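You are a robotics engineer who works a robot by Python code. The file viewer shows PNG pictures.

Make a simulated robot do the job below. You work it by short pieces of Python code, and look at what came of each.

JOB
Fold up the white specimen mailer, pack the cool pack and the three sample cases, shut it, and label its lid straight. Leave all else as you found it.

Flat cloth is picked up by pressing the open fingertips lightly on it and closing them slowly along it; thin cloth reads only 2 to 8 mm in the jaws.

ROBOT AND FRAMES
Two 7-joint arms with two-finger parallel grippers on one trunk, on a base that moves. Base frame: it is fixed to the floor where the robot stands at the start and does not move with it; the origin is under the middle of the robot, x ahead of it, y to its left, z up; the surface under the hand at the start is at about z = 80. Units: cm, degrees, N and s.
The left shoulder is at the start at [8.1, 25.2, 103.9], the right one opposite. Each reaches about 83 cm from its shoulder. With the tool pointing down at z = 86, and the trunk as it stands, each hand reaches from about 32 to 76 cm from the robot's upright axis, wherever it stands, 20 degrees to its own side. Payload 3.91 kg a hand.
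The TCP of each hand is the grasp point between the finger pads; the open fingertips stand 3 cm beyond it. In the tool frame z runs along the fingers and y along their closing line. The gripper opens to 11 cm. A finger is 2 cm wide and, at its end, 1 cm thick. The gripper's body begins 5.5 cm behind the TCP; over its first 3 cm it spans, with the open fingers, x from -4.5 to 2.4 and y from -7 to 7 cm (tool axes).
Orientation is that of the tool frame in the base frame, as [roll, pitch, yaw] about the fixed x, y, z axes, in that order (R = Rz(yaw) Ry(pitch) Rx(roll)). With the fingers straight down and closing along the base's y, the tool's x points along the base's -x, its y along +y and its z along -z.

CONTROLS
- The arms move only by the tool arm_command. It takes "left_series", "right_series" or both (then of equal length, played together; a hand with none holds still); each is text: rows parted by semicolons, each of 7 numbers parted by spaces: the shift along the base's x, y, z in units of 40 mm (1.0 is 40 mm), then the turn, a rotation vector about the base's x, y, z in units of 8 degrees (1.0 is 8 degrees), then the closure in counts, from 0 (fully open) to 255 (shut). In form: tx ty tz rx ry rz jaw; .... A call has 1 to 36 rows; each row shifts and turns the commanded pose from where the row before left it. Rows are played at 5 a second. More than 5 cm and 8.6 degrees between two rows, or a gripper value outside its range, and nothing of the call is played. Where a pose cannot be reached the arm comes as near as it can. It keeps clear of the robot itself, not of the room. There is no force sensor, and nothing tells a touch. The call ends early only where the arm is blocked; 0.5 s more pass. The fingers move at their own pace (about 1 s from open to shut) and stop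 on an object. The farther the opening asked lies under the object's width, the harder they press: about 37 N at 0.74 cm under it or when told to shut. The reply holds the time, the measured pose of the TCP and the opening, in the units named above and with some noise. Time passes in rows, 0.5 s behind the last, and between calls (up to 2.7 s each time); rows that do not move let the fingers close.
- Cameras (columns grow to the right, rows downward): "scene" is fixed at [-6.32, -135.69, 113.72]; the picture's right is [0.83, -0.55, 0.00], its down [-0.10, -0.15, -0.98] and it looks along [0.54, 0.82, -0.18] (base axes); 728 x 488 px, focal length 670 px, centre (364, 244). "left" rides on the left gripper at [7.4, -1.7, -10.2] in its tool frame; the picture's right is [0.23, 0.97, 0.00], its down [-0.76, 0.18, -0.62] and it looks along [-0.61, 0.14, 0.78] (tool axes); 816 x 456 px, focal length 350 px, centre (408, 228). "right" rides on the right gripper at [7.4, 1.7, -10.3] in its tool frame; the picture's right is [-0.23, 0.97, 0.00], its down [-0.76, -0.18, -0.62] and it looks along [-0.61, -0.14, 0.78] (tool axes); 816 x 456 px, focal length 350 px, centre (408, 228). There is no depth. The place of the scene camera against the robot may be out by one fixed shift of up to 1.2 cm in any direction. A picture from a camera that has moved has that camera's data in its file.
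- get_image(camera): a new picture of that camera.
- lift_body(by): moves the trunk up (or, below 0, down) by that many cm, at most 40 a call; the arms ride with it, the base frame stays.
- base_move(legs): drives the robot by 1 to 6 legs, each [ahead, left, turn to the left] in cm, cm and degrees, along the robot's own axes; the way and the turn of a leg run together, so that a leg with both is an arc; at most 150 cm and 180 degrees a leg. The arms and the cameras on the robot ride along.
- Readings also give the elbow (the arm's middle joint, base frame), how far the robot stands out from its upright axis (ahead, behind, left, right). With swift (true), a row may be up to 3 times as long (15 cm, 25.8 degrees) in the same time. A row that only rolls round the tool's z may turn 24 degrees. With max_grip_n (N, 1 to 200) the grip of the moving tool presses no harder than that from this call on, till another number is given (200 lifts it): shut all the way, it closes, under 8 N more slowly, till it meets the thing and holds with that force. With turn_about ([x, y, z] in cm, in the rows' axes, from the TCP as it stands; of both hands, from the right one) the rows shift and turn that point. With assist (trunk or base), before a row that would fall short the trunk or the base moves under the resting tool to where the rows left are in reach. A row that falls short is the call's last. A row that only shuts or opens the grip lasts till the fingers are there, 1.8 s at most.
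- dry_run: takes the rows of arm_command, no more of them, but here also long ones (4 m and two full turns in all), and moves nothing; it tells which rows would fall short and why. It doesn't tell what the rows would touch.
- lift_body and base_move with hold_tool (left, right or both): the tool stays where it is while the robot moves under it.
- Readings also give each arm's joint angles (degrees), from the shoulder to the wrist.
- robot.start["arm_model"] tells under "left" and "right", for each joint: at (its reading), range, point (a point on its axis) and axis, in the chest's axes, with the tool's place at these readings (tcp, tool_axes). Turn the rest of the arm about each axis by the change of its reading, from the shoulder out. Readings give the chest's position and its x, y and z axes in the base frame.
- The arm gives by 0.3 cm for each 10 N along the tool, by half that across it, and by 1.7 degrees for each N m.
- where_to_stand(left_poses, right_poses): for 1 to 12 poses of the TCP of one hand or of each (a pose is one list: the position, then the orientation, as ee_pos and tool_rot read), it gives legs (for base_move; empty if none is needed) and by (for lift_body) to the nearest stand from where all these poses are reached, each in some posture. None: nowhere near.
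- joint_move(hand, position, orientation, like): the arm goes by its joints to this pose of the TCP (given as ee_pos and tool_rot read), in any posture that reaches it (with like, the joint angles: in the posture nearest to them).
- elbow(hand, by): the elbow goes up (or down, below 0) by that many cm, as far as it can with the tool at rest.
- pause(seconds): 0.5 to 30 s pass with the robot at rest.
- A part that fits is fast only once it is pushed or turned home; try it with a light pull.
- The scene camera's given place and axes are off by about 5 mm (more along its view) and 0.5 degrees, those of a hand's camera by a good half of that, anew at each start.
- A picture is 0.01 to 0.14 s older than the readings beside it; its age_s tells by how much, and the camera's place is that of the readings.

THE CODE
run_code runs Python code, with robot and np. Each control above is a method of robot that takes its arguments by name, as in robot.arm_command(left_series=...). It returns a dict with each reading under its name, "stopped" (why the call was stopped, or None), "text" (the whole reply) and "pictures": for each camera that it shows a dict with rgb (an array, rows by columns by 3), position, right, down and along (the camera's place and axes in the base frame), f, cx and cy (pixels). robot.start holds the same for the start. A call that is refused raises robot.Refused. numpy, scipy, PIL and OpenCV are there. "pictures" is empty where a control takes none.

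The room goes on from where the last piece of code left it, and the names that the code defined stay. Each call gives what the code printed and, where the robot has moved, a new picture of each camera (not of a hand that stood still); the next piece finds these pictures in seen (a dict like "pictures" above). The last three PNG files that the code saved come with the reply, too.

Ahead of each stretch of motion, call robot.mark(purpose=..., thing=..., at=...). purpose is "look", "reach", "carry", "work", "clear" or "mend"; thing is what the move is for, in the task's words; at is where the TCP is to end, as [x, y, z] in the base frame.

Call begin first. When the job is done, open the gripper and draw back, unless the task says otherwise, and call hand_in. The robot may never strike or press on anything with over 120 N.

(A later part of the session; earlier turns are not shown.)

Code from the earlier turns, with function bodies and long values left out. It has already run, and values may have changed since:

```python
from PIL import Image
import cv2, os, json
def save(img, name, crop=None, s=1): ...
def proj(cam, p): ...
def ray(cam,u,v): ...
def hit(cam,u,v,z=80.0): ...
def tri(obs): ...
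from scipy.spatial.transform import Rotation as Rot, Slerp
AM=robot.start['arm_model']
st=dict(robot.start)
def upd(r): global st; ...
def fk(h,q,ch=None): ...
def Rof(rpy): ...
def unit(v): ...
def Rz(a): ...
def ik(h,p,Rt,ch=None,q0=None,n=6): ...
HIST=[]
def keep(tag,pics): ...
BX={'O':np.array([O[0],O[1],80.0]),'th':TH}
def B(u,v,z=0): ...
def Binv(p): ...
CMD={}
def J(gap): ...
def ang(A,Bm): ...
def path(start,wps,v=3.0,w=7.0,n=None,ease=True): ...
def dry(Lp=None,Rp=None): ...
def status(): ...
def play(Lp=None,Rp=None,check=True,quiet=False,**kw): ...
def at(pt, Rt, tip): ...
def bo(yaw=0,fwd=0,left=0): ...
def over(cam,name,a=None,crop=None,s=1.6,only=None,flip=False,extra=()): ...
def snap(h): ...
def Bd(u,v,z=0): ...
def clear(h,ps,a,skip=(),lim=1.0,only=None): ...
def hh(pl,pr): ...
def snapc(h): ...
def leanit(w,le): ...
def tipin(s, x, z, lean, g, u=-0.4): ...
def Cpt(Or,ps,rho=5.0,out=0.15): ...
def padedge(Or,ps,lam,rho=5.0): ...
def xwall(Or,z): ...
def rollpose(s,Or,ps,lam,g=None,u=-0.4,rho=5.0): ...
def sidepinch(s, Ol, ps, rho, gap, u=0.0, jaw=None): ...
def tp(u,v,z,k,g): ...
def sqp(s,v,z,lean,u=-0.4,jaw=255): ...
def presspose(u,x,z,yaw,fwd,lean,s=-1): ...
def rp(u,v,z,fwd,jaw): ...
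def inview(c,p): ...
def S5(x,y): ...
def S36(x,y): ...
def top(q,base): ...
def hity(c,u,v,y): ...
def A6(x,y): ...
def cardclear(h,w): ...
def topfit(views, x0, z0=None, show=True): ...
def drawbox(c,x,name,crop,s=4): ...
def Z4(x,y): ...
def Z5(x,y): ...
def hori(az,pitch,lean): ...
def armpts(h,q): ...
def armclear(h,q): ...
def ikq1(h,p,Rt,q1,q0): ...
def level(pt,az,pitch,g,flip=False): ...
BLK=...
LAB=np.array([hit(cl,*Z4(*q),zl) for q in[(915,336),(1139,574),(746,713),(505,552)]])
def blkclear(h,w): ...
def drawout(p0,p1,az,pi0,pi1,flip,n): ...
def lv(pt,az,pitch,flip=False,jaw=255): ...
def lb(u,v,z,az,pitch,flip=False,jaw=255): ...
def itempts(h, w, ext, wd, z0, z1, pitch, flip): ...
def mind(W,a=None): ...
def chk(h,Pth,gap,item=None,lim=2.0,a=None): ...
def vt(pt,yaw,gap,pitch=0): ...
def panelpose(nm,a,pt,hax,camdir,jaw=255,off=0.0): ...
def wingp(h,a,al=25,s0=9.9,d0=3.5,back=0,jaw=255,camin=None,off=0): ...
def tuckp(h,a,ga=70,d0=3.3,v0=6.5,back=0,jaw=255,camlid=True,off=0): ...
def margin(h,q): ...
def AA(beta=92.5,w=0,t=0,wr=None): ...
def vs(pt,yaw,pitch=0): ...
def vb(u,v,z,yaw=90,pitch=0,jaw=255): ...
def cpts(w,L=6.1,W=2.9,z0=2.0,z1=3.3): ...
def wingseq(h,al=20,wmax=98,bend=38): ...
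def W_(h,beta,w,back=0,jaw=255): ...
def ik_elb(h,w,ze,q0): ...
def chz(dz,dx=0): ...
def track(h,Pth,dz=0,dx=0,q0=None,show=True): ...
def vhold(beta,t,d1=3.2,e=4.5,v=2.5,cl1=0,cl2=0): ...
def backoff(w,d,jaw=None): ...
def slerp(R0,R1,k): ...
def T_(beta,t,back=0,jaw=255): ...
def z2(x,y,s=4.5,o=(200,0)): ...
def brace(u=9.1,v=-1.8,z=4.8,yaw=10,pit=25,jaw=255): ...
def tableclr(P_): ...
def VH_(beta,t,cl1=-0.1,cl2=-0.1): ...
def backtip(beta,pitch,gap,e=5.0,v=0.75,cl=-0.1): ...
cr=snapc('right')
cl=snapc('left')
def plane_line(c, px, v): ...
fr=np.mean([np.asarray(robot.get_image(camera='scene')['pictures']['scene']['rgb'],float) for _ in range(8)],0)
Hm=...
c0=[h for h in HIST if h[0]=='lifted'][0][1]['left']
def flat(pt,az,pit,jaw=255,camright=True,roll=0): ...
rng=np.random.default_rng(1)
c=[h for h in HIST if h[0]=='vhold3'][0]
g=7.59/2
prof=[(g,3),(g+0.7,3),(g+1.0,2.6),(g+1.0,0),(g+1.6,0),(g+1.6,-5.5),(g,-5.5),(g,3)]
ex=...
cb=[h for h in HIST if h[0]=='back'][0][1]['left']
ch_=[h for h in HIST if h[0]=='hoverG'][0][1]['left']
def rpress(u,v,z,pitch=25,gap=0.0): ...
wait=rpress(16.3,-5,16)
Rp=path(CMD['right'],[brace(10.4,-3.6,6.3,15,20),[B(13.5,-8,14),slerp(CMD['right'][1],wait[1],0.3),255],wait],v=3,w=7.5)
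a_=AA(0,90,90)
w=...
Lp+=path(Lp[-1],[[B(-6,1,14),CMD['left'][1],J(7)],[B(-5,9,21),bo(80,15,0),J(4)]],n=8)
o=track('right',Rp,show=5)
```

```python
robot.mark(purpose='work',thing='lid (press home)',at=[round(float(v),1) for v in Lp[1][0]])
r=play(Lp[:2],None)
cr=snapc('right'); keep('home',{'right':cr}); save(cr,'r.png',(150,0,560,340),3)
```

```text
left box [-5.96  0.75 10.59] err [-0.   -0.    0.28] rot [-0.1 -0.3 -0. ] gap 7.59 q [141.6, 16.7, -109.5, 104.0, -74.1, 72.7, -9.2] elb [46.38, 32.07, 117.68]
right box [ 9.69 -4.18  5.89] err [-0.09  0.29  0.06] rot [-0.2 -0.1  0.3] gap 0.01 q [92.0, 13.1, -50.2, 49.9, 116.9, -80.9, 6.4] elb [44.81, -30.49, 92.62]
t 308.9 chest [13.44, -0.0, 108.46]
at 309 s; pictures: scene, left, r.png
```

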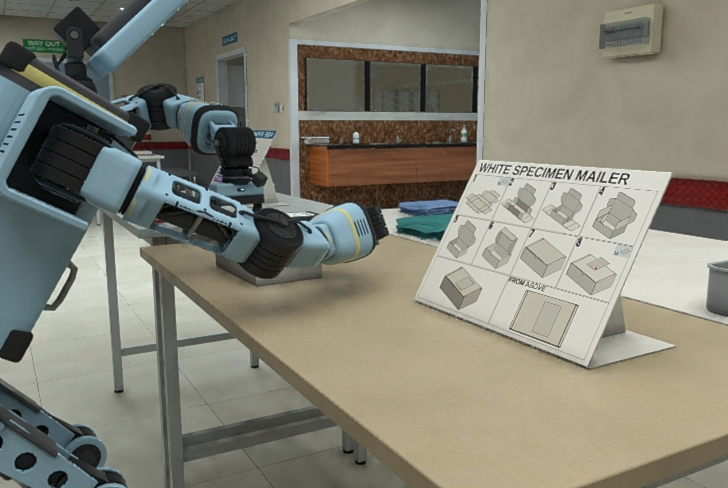

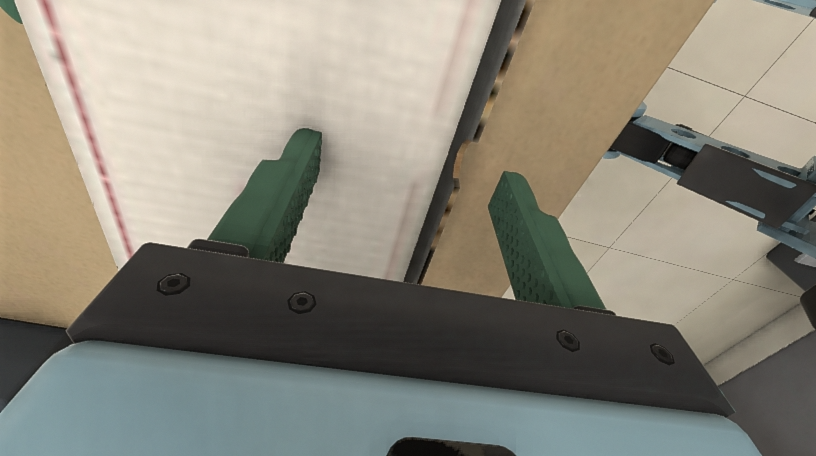

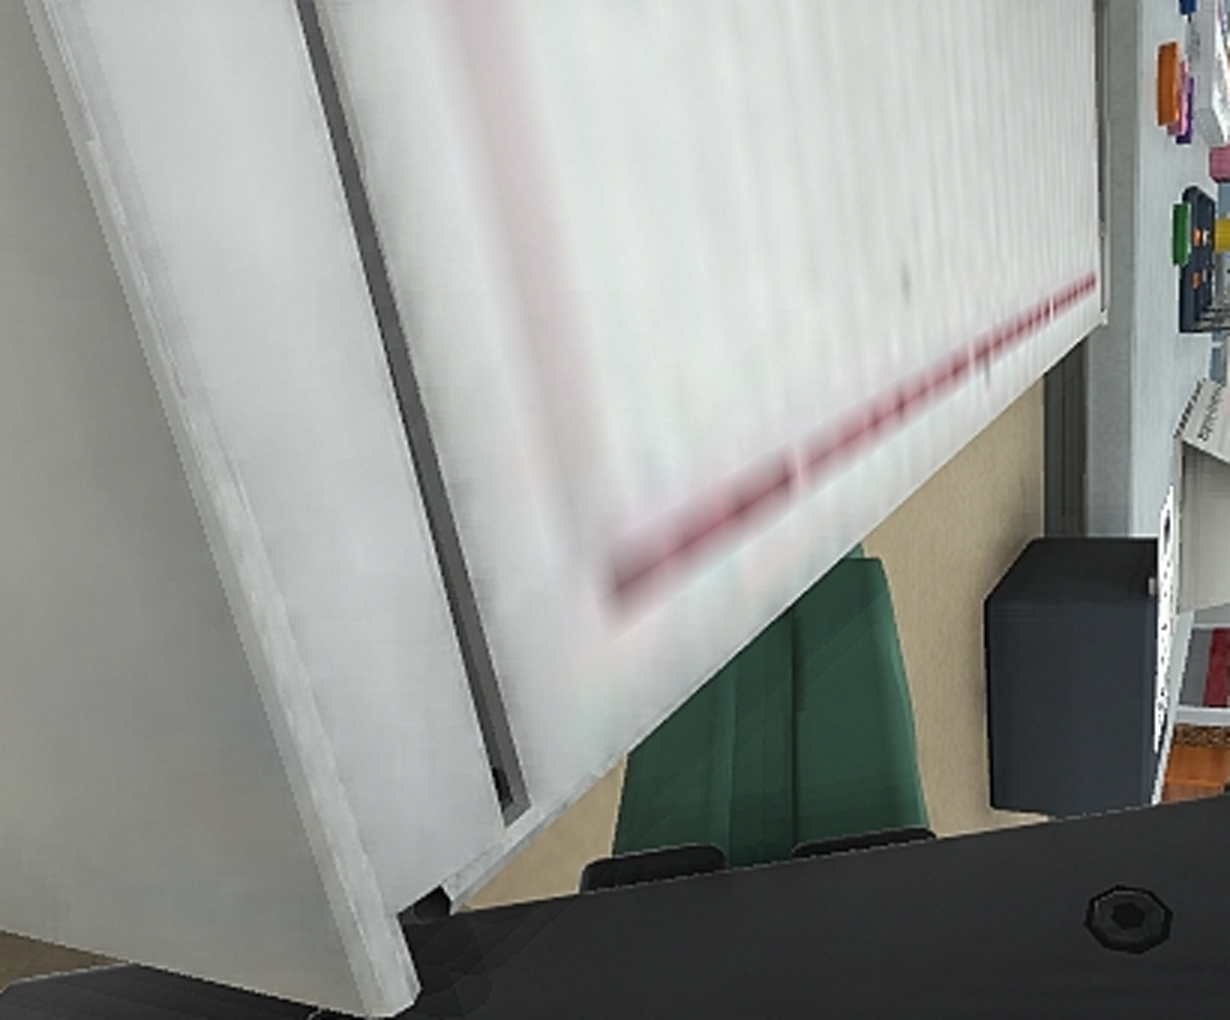

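```python
Lp=path(CMD['left'],[[B(-6,1,14),CMD['left'][1],J(7)],[B(-5,10,21),bo(80,15,0),J(3.5)]],n=7)
robot.mark(purpose='clear',thing='lid',at=[round(float(v),1) for v in Lp[-1][0]])
r=play(Lp,None)
cr=snapc('right'); keep('free',{'right':cr,'left':snapc('left')}); save(cr,'r.png',(150,0,560,340),3)
```

```text
left box [-5.09  9.91 21.24] err [-0.09 -0.09  0.24] rot [-0.1  0.1  0.1] gap 3.52 q [153.1, 34.6, -104.8, 117.0, -79.8, 79.1, -21.0] elb [40.12, 41.65, 122.37]
right box [ 9.7  -4.22  5.88] err [-0.08  0.25  0.05] rot [-0.2 -0.1  0.3] gap 0.01 q [91.8, 12.9, -50.2, 49.4, 116.9, -80.9, 6.0] elb [44.77, -30.34, 93.15]
t 310.7 chest [13.32, 0.13, 108.75]
at 311 s; pictures: scene, left, r.png
```

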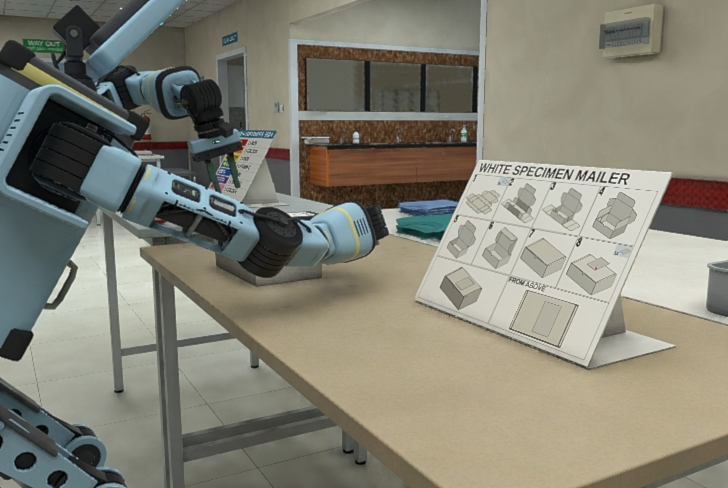

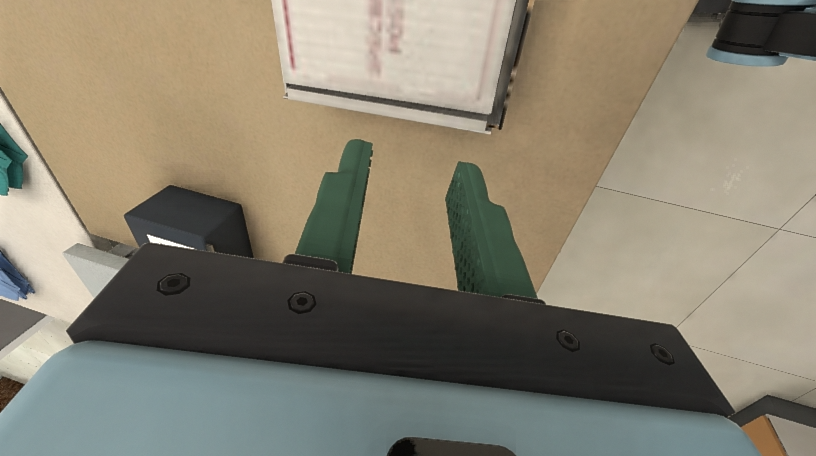

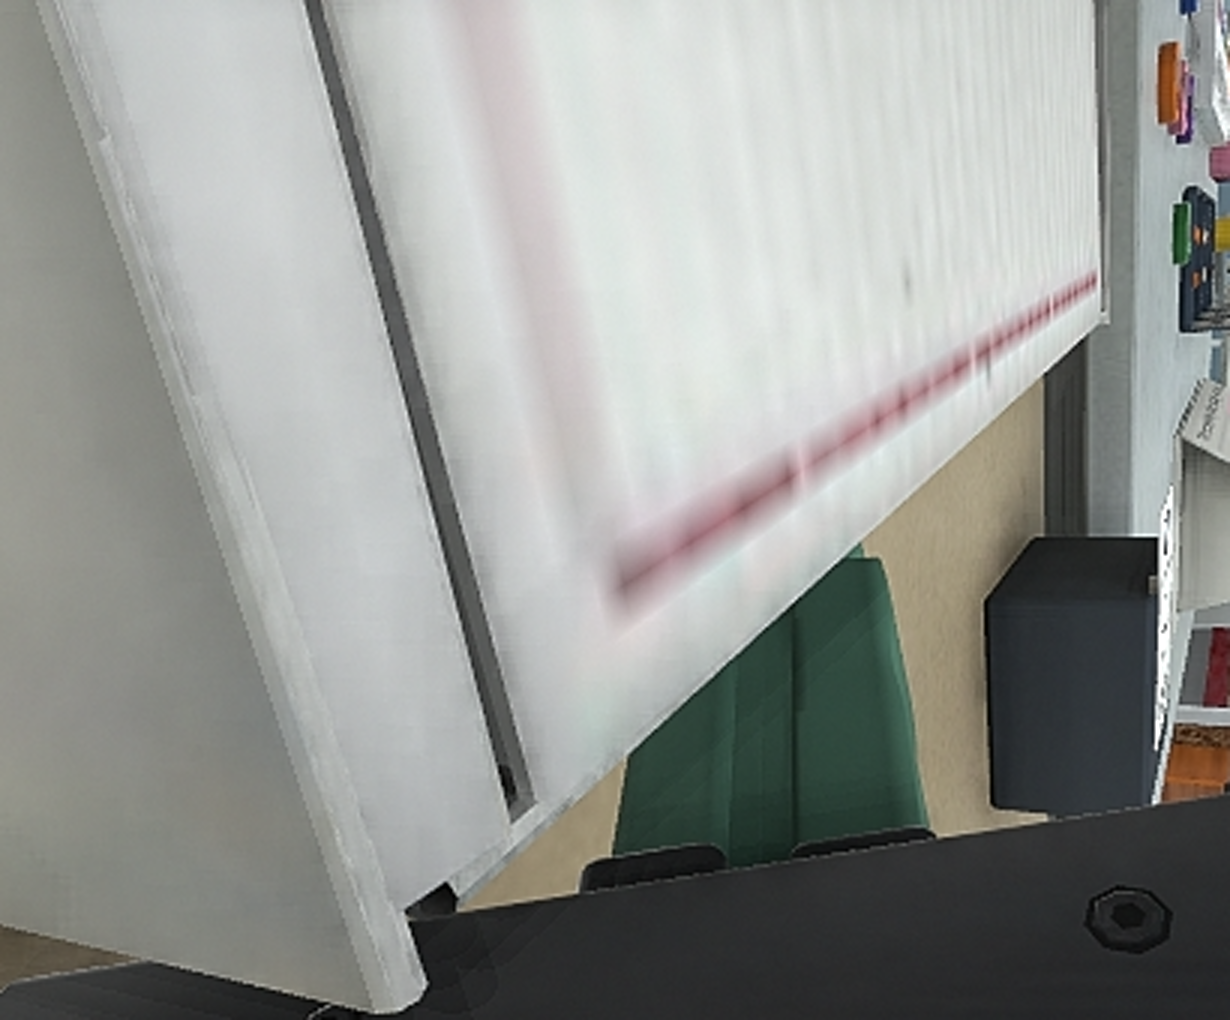

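```python
c0=[h for h in HIST if h[0]=='lifted'][0][1]['left']; cw=[h for h in HIST if h[0]=='Lwing'][0][1]['left']
def zz(x,y): return (x/4+430-0.375,y/4+30-0.375)
for z in(87.2,87.38,87.55): print(z,[hit(c0,*zz(*p),z=z).round(2) for p in[(690,192),(882,566),(250,484),(425,796)]],'lip',[hit(c0,*zz(*p),z=z-0.1).round(2) for p in[(465,238),(410,275),(745,690)]])
print('R view of the label plane',[tri([(cr,*p),(c0,*q)]) for p,q in[((150+1171/3,487/3),zz(882,566))]])
pre=flat([73.5,38.6,91],-4.5,8,J(3.5),camright=False)
qA,e=ik('left',pre[0],pre[1],q0=[112,58,-111,89,-44,-38,47],n=1); qc=np.array(st['left_joint angles']); print(qA.round(0),e)
for k in np.linspace(0,1,11):
    q=qc+(qA-qc)*k; p,Rt,P_=fk('left',q); w=[p,Rt,J(3.5)]
    print(round(k,1),p.round(0),'elb',P_[3].round(0),clear('left',w,AA(0,90,90),lim=4),min(blkclear('left',w).values()),hh(w,CMD['right']),tableclr(P_))
```

```text
87.2 [array([79.08, 34.38, 87.2 ]), array([79.72, 42.09, 87.2 ]), array([85.61, 33.89, 87.2 ]), array([87.49, 41.56, 87.2 ])] lip [array([81.36, 32.92, 87.1 ]), array([82.14, 32.84, 87.1 ]), array([82.33, 43.23, 87.1 ])]
87.38 [array([79.09, 34.26, 87.38]), array([79.73, 41.9 , 87.38]), array([85.55, 33.77, 87.38]), array([87.41, 41.37, 87.38])] lip [array([81.35, 32.82, 87.28]), array([82.12, 32.74, 87.28]), array([82.31, 43.03, 87.28])]
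87.55 [array([79.1 , 34.15, 87.55]), array([79.73, 41.72, 87.55]), array([85.5 , 33.67, 87.55]), array([87.34, 41.2 , 87.55])] lip [array([81.34, 32.72, 87.45]), array([82.1 , 32.64, 87.45]), array([82.29, 42.84, 87.45])]
R view of the label plane [(array([79.89039563, 41.59126111, 87.56339471]), [1.2379232106693152, 3.54261460370255])]
[ 122.   71. -116.  109.  -27.  -37.   29.] 0.0009165085587564915
0.0 [ 54.  12. 101.] elb [ 40.  42. 122.] [] 32.2 19.7 32.5
0.1 [54. 11. 99.] elb [ 40.  44. 120.] [] 31.8 17.6 30.6
0.2 [55.  9. 99.] elb [ 40.  45. 118.] [] 30.2 16.1 28.5
0.3 [56.  9. 98.] elb [ 39.  47. 117.] [] 28.9 14.9 26.2
0.4 [58.  9. 99.] elb [ 38.  49. 115.] [] 27.5 14.2 23.7
0.5 [61. 10. 99.] elb [ 37.  50. 113.] [] 25.3 14.0 21.1
0.6 [64. 13. 99.] elb [ 35.  52. 111.] [] 21.4 15.2 18.3
0.7 [67. 18. 98.] elb [ 34.  53. 110.] [] 17.1 18.0 15.5
0.8 [70. 24. 97.] elb [ 32.  54. 109.] [] 13.5 22.8 12.7
0.9 [71. 31. 94.] elb [ 30.  55. 108.] [] 7.2 29.4 9.9
1.0 [71. 39. 91.] elb [ 28.  56. 107.] [] 6.3 34.4 7.3
at 311 s; pictures: none, as the robot has not moved
```

```python
pre=flat([74.5,38.45,90],-4.5,6,CMD['left'][2],camright=False)
qA,e=ik('left',pre[0],pre[1],q0=qA,n=1)
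eul=Rot.from_matrix(pre[1]).as_euler('xyz',degrees=True); print(eul,ang(Rof(eul),pre[1]))
robot.mark(purpose='reach',thing='label',at=[round(float(v),1) for v in pre[0]])
r=upd(robot.joint_move(hand='left',position=[float(v) for v in pre[0]],orientation=[float(v) for v in eul],like=[float(v) for v in qA])); print(r['stopped'],r['text'][:300])
CMD['left']=list(pre); status()
```

```text
[96.   0.  85.5] 1.804258785952366e-14
None time: 314.3
left_ee_pos: [71.46, 38.81, 90.32]
left_tool_rot: [96.1, -0.1, 85.5]
left_finger_gap: 3.52
left_joint angles: [114.0, 70.0, -107.8, 106.3, -31.9, -37.2, 30.7]
left_elbow: [28.88, 55.51, 104.69]
right_ee_pos: [69.06, -2.01, 85.91]
right_tool_rot: [110.2, 0.2, -165.6]
right_finger_gap: 0.0
left box [11.48 36.65 10.32] err [-0.07  0.13  0.01] rot [0.1 0.1 0. ] gap 3.52 q [114.0, 70.0, -107.8, 106.3, -31.9, -37.2, 30.7] elb [28.88, 55.51, 104.69]
right box [ 9.7  -4.2   5.91] err [-0.08  0.27  0.08] rot [-0.1 -0.2  0.3] gap 0.01 q [91.9, 13.1, -50.2, 49.7, 116.9, -80.9, 6.3] elb [44.88, -30.54, 92.84]
t 314.3 chest [13.37, 0.11, 108.56]
at 314 s; pictures: scene, left
```

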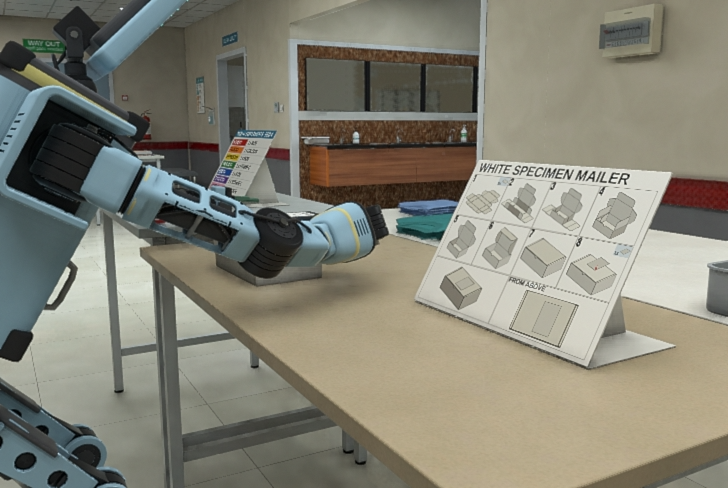

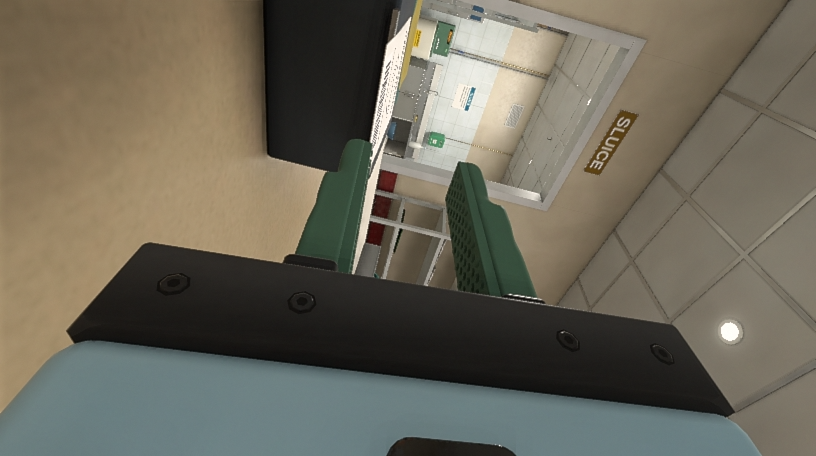

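```python
cl=snapc('left'); keep('prelab',{'left':cl})
LB=np.array([[79.09,34.26,87.38],[79.73,41.9,87.38],LAB[2],LAB[3]])
over(cl,'l.png',only=[],crop=(340,0,440,160),s=7,extra=[(LB[i],LB[i-1]) for i in range(4)]); save(cl,'l2.png',(340,0,440,160),7)
print(cl['position'],[proj(cl,p).round(1) for p in LB])
```

```text
[61.83211693 46.73803546 89.57365466] [array([361.4, 176.1]), array([385.4,  36.4]), array([409.9,   7.3]), array([389., 111.])]
at 314 s; pictures: l.png, l2.png
```

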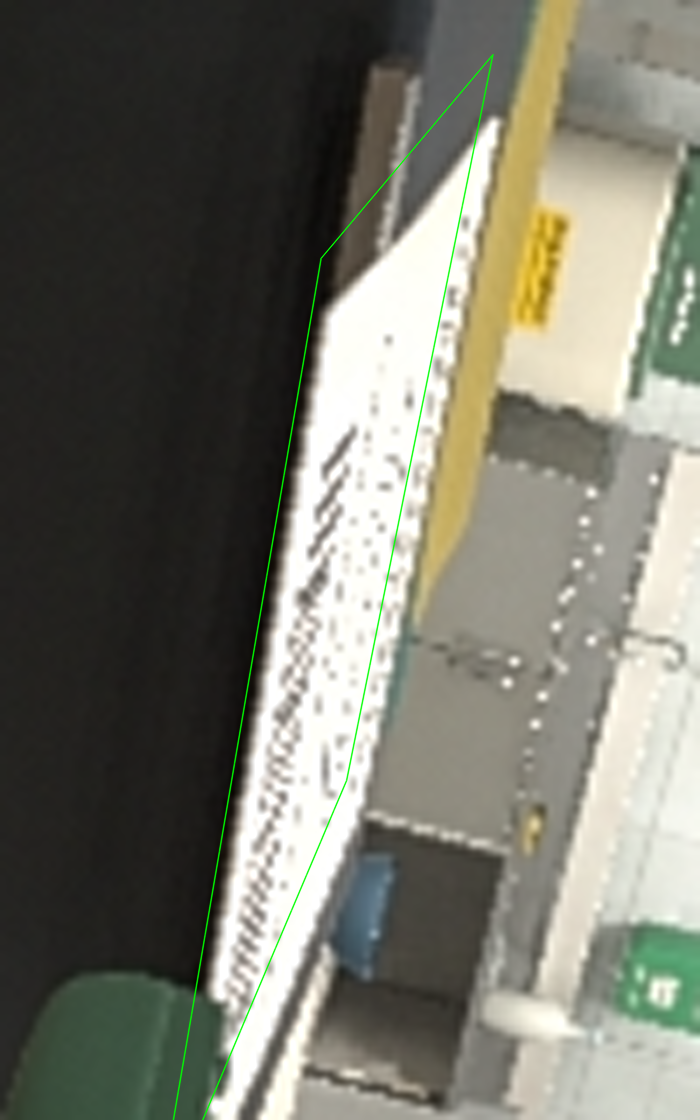

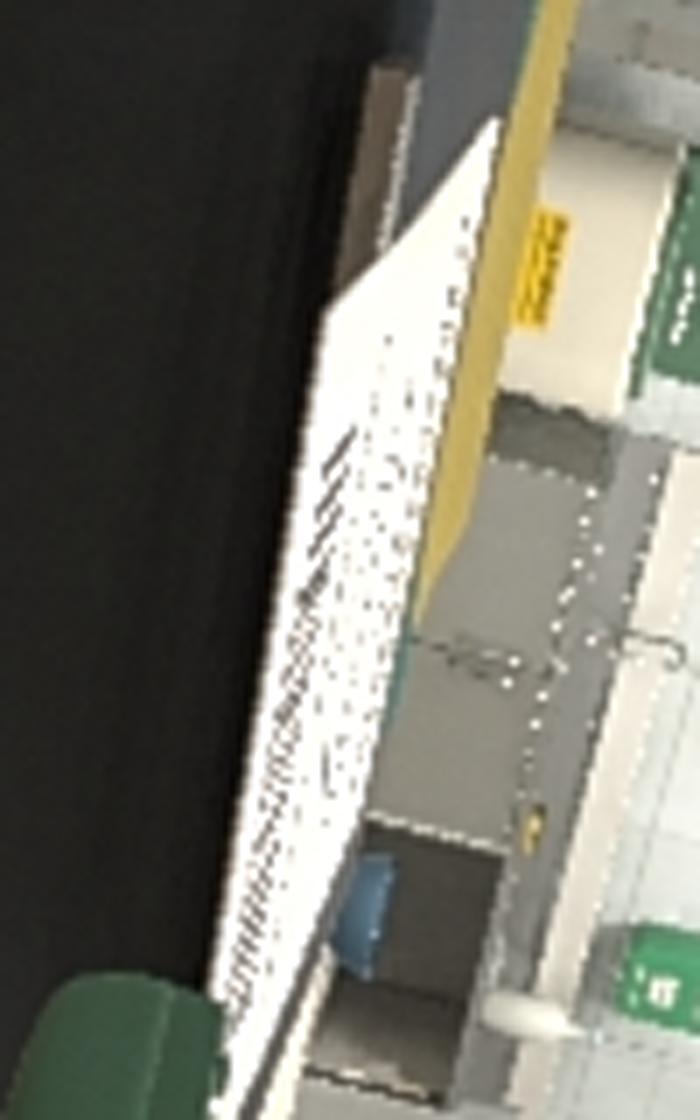

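```python
def z7(x,y): return (x/7+340-0.43,y/7-0.43)
pL,e=tri([(cl,*z7(325,312)),(c0,*zz(882,566))]); print(pL.round(2),e)
print('lip corner',tri([(cl,*z7(415,72)),(c0,*zz(745,690))]))
cs_=cl
for z in(87.5,87.6): print(z,[hit(c0,*zz(*p),z=z).round(2) for p in[(690,192),(882,566),(250,484),(425,796)]])
# far corners: on the lines of the long edges
def along(c,px,p,d):
    ts=np.linspace(0,14,1401); Q=p+ts[:,None]*d; out=[]
    best=min(((np.linalg.norm(proj(c,Q+[0,0,dz])-px,axis=1).min(),dz,ts[np.linalg.norm(proj(c,Q+[0,0,dz])-px,axis=1).argmin()]) for dz in np.arange(-0.4,0.6,0.02))); return np.round(best,2)
pR=hit(c0,*zz(690,192),z=pL[2]); d=unit(hit(c0,*zz(425,796),z=pL[2]+0.06)-pL); d[2]=0; print(pR.round(2),np.degrees(np.arctan2(d[1],d[0])),np.degrees(np.arctan2(*(pL-pR)[[1,0]]))-90,np.linalg.norm(pL-pR))
print('far left',along(cl,np.array(z7(498,117)),pL,d),'kink',along(cl,np.array(z7(395,245)),pL,d),'far right',along(cl,np.array(z7(360,822)),pR,d))
```

```text
[79.71 41.64 87.52] [1.5947419509842828, 1.2061380186665058]
lip corner (array([82.25444485, 42.62416167, 87.56945089]), [1.0919182980125441, 0.8150345642945943])
87.5 [array([79.09, 34.19, 87.5 ]), array([79.73, 41.77, 87.5 ]), array([85.51, 33.7 , 87.5 ]), array([87.36, 41.25, 87.5 ])]
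87.6 [array([79.1 , 34.12, 87.6 ]), array([79.73, 41.66, 87.6 ]), array([85.48, 33.64, 87.6 ]), array([87.32, 41.14, 87.6 ])]
[79.1  34.17 87.52] -3.6019351208833257 -4.696688430484301 7.495289786156924
far left [0.07 0.2  9.22] kink [0.06 0.1  2.37] far right [ 0.02  0.22 10.08]
at 314 s; pictures: none, as the robot has not moved
```

```python
AZ=-4.4; E0=np.array([79.4,37.92,87.57]); dA=Rz(AZ)@np.array([1.,0,0])
def lp(dep,dz=0,pit=1.5,jaw=255): return flat(E0+dep*dA+[0,0,dz],AZ,pit,jaw,camright=False)
Lp=path(CMD['left'],[lp(-2.2,0.25,2.5,J(2.6)),lp(1.3,0,1.5,J(1.8))],n=9)
Rp=path(CMD['right'],[brace(10.4,-3.6,6.3,15,20),[B(13.5,-8,14),slerp(CMD['right'][1],wait[1],0.3),255],wait],v=3,w=7.5)
o=track('left',Lp,show=4); print([tableclr(P_) for _,_,P_ in o],blkclear('left',Lp[-1]))
robot.mark(purpose='reach',thing='label',at=[round(float(v),1) for v in Lp[-1][0]])
r=play(Lp,Rp)
cl=snapc('left'); cr=snapc('right'); keep('atlab',{'left':cl,'right':cr}); save(cl,'l.png',(300,0,560,300),3.5)
```

```text
0 [ 113.   69. -108.  105.  -33.  -38.   32.] 0.0 elb [ 29.  55. 105.] wr [53. 40. 92.]
4 [ 108.   63. -106.   97.  -42.  -39.   41.] 0.0 elb [ 32.  54. 103.] wr [56. 40. 89.]
8 [ 108.   58. -105.   89.  -44.  -37.   44.] 0.0 elb [ 34.  52. 102.] wr [59. 40. 88.]
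[4.9, 3.9, 3.0, 2.3, 1.9, 1.7, 1.5, 1.4, 1.3] {'f+': 1.1, 'f-': 0.7, 'body': 7.1, 'cam': 11.2, 'wrist': 13.9}
left box [17.85 35.97  7.71] err [ 0.11 -0.01  0.06] rot [ 0.  -0.  -0.2] gap 1.83 q [107.1, 58.4, -104.1, 88.6, -45.2, -36.9, 44.8] elb [34.35, 52.13, 102.35]
right box [15.58 -4.83 19.11] err [-0.08  0.18  0.1 ] rot [-0.1  0.   0.2] gap 0.01 q [125.9, 7.6, -81.2, 65.1, 69.0, -86.9, -32.9] elb [48.26, -26.93, 110.74]
t 318.3 chest [13.33, 0.16, 108.73]
at 318 s; pictures: scene, right, left, l.png
```

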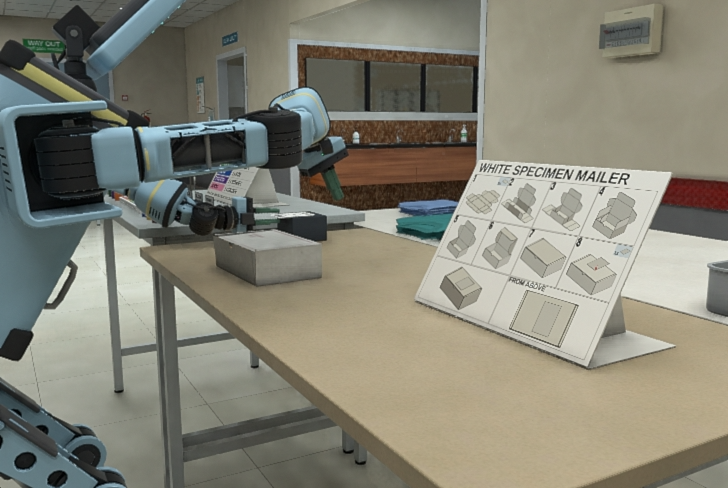

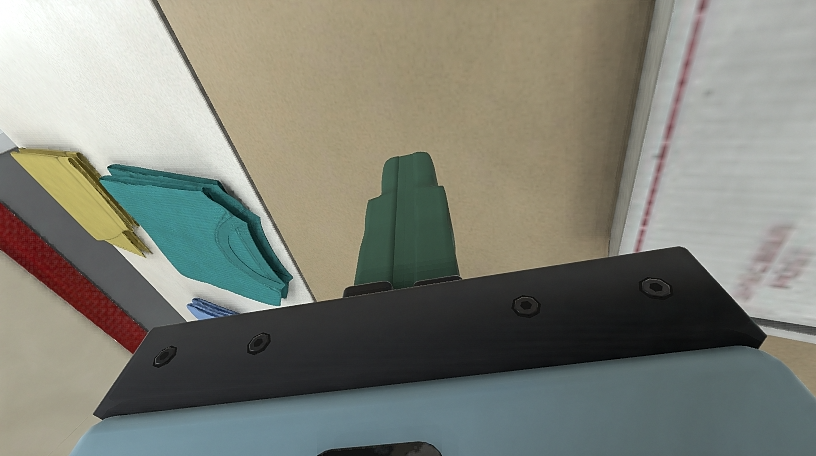

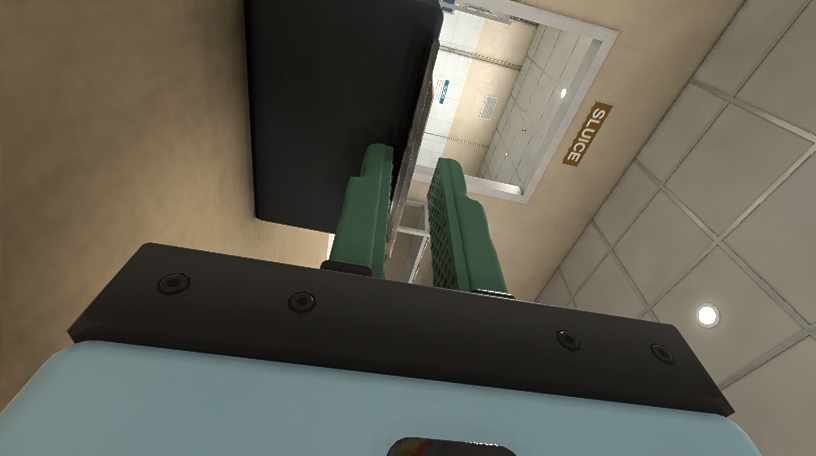

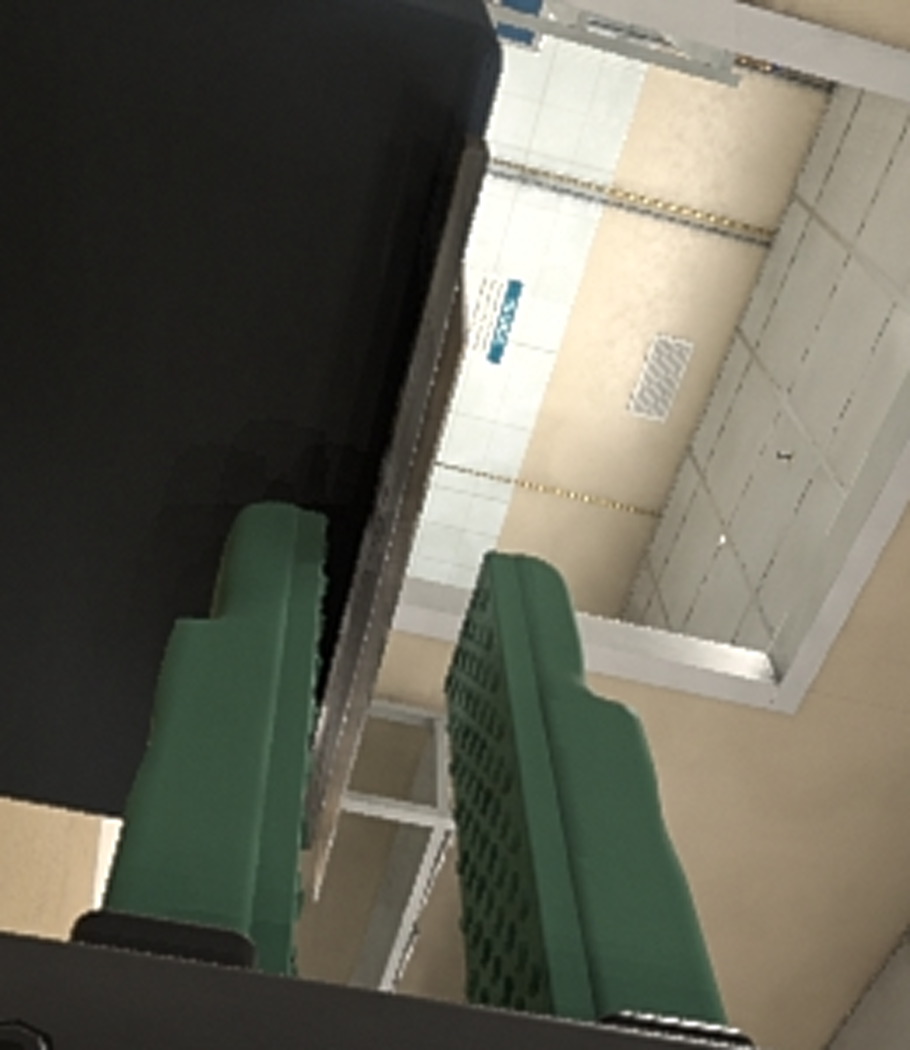

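```python
print(proj(cl,pL).round(1),proj(cl,pR).round(1),'seen',(433.3,95.3),(390,257.3))
qL=tri([(cl,433.3,95.3),(c0,*zz(882,566))]); qR=tri([(cl,390,257.3),(c0,*zz(690,192))]); print(qL,qR)
for q in(qL[0],qR[0]): print((CMD['left'][1].T@(q-CMD['left'][0])).round(2))
w=list(CMD['left']); w[2]=255
r=play([w,w],None,max_grip_n=15)
cl=snapc('left'); keep('labpinch',{'left':cl}); save(cl,'l.png',(300,0,560,300),3.5)
```

```text
[434.3  94.1] [390.3 254.9] seen (433.3, 95.3) (390, 257.3)
(array([79.71965965, 41.63632883, 87.54383807]), [1.8551952795253202, 0.9917532984793365]) (array([79.06529615, 34.10874223, 87.54987448]), [1.0933971995675575, 1.1215776269388846])
[ 3.73 -0.06  1.73]
[-3.83 -0.06  1.66]
left box [17.85 35.95  7.75] err [ 0.11 -0.03  0.1 ] rot [-0.  -0.3 -0.2] gap 0.04 q [107.0, 58.4, -104.0, 88.6, -45.4, -37.0, 44.9] elb [34.49, 51.99, 102.07]
right box [15.56 -4.87 19.08] err [-0.1   0.14  0.07] rot [-0.   0.   0.2] gap 0.01 q [125.8, 7.7, -81.2, 65.2, 69.0, -86.9, -32.9] elb [48.36, -26.49, 110.5]
t 323.7 chest [13.32, 0.15, 108.73]
at 324 s; pictures: scene, left, l.png
```

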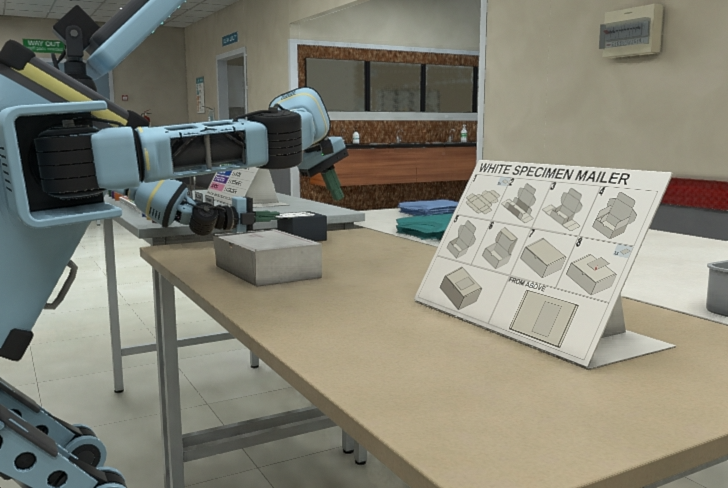

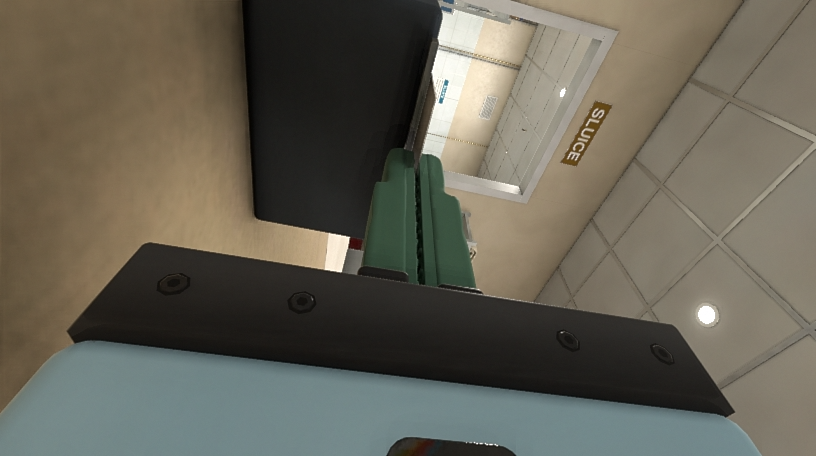

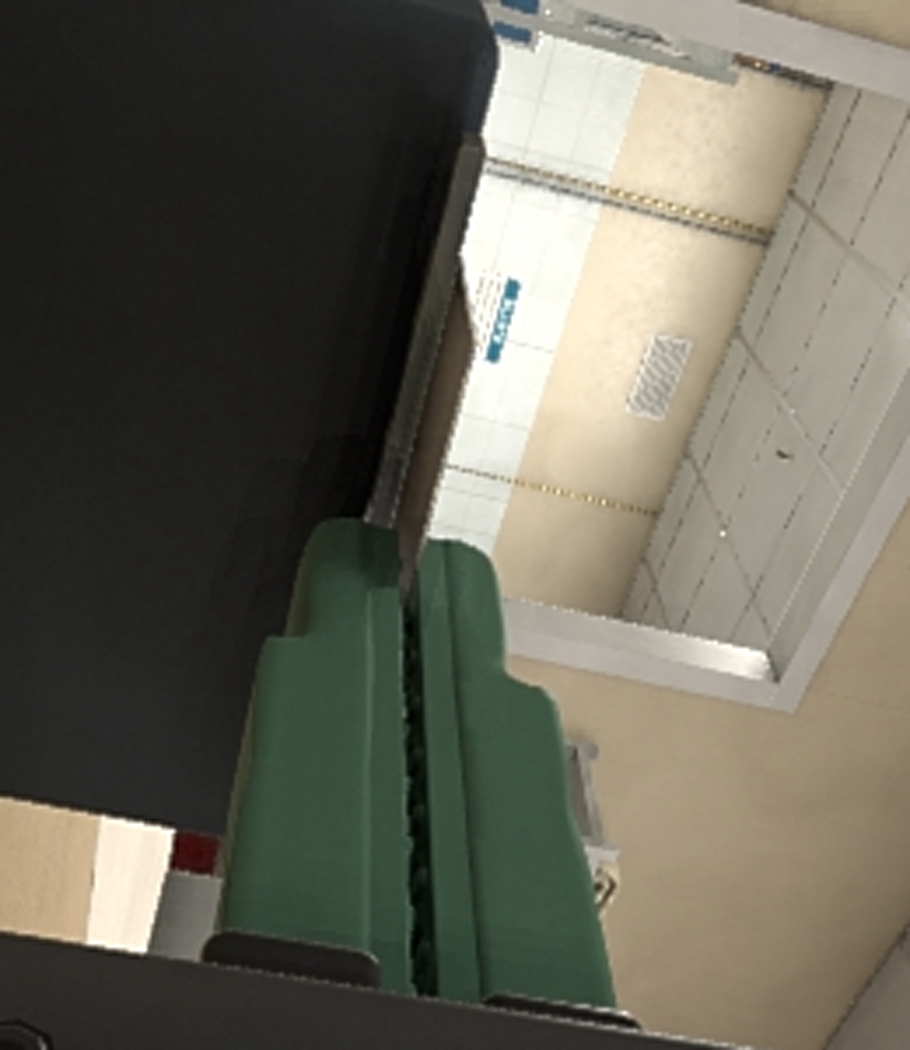

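```python
Lp=[lp(1.3+f,dz,p) for f,dz,p in((0.05,0.4,5),(0.2,1.1,10),(0.4,2.0,15),(0.65,3.1,19),(0.8,4.0,21))]
print([blkclear('left',w)['f-'] for w in Lp])
robot.mark(purpose='work',thing='label (peel it off the dispenser)',at=[round(float(v),1) for v in Lp[-1][0]])
r=play(Lp,None)
cl=snapc('left'); cs=snap('scene'); keep('peel1',{'left':cl,'scene':cs}); save(cl,'l.png',(200,0,560,300),3.2); save(cs,'s.png',(220,170,350,250),9)
```

```text
[0.2, 0.4, 1.4, 2.5, 3.4]
left box [18.69 35.77 12.68] err [-0.04 -0.15  0.03] rot [-0.  -0.1 -0.3] gap 0.04 q [135.5, 56.9, -124.5, 92.2, 8.7, -25.0, 9.0] elb [35.26, 51.97, 111.01]
right box [15.56 -4.87 19.09] err [-0.1   0.14  0.08] rot [-0.   0.   0.2] gap 0.01 q [125.8, 7.7, -81.2, 65.2, 69.0, -86.9, -32.9] elb [48.36, -26.49, 110.5]
t 325.1 chest [13.31, 0.14, 108.73]
at 325 s; pictures: scene, left, l.png, s.png
```

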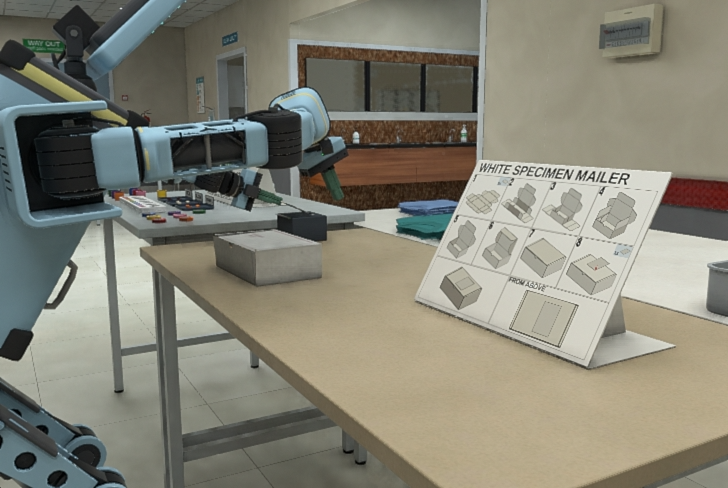

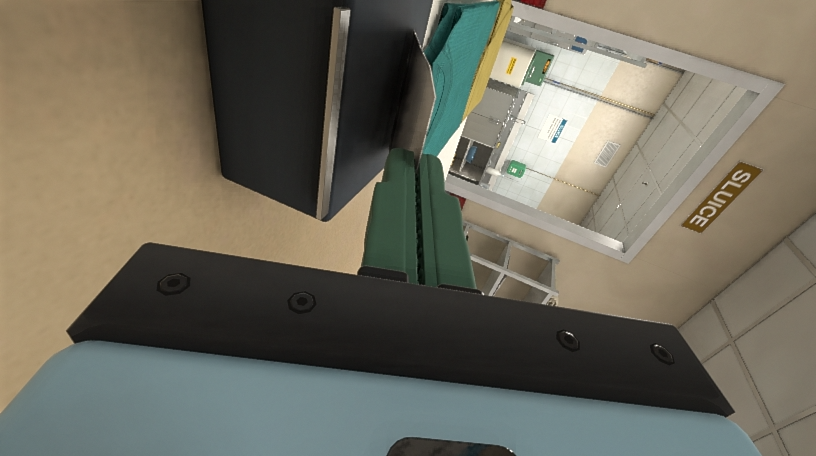

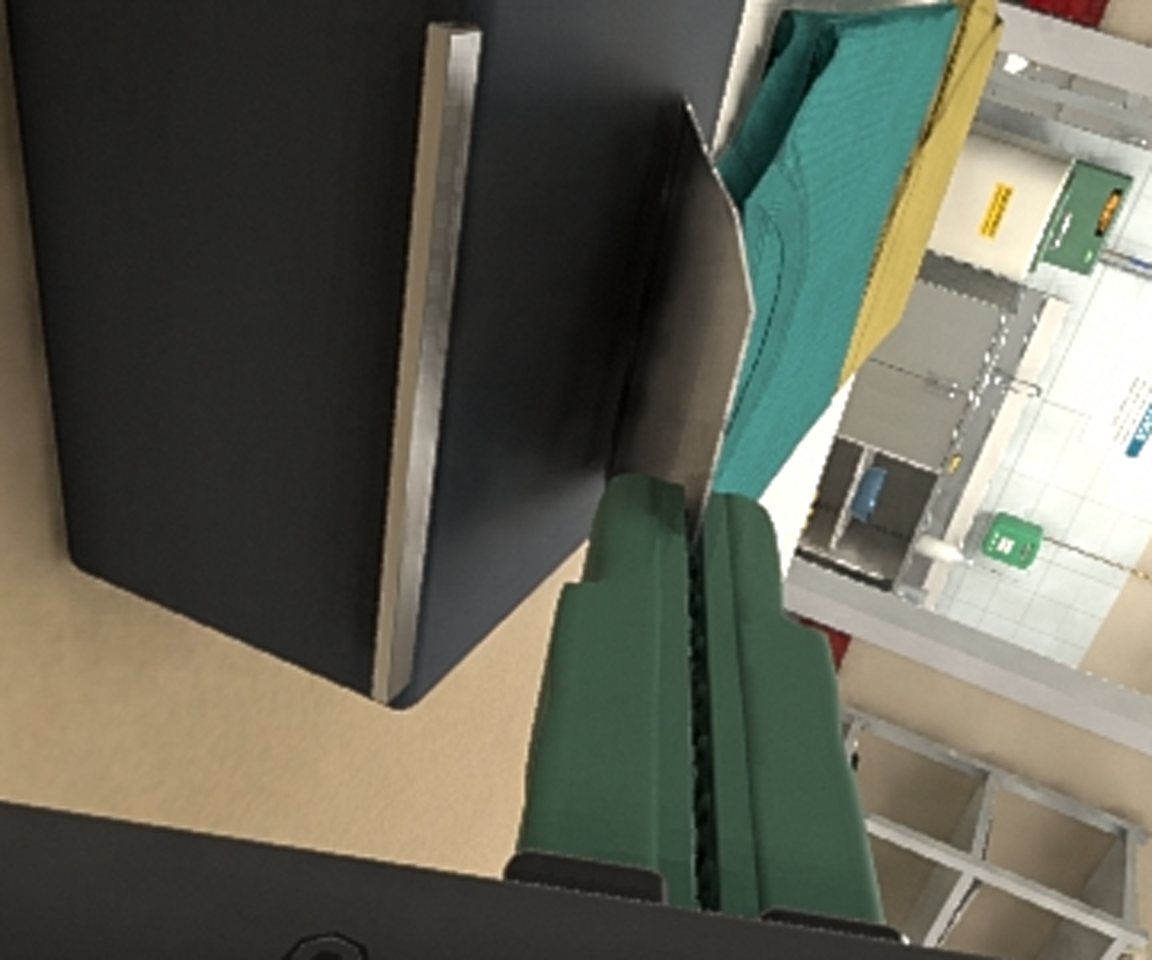

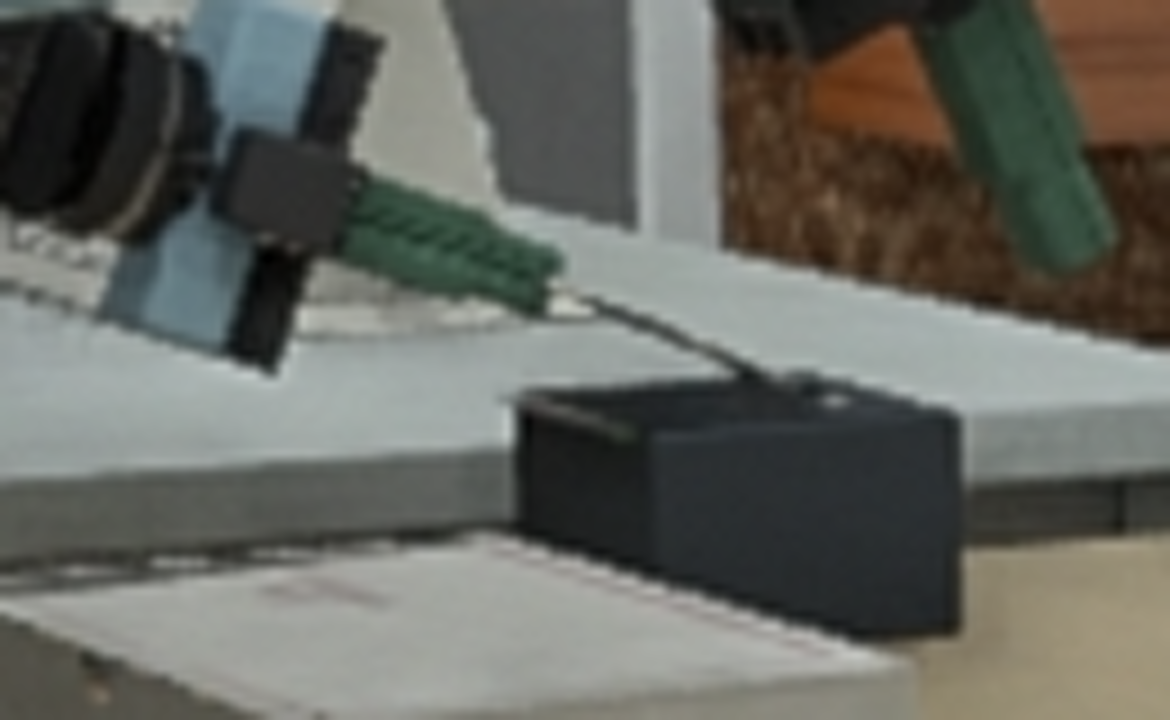

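```python
Lp=path(CMD['left'],[lp(2.3,6.5,21),lp(1.0,9,17),flat([77,33,98],-3.5,12,camright=False)],n=7)
robot.mark(purpose='carry',thing='label',at=[round(float(v),1) for v in Lp[-1][0]])
r=play(Lp,None)
cl=snapc('left'); cs=snap('scene'); keep('peel2',{'left':cl,'scene':cs}); save(cl,'l.png',(200,0,560,300),3.2); save(cs,'s.png',(220,150,350,250),9)
```

```text
left box [14.13 31.06 18.57] err [-0.04  0.   -0.05] rot [-0.3  0.1 -0.1] gap 0.04 q [136.4, 62.2, -118.1, 109.8, 1.6, -41.0, 11.1] elb [32.8, 53.27, 110.97]
right box [15.56 -4.87 19.08] err [-0.1   0.14  0.07] rot [-0.   0.   0.2] gap 0.01 q [125.8, 7.7, -81.2, 65.2, 69.0, -86.9, -32.9] elb [48.36, -26.49, 110.5]
t 326.8 chest [13.32, 0.15, 108.73]
at 327 s; pictures: scene, left, l.png, s.png
```

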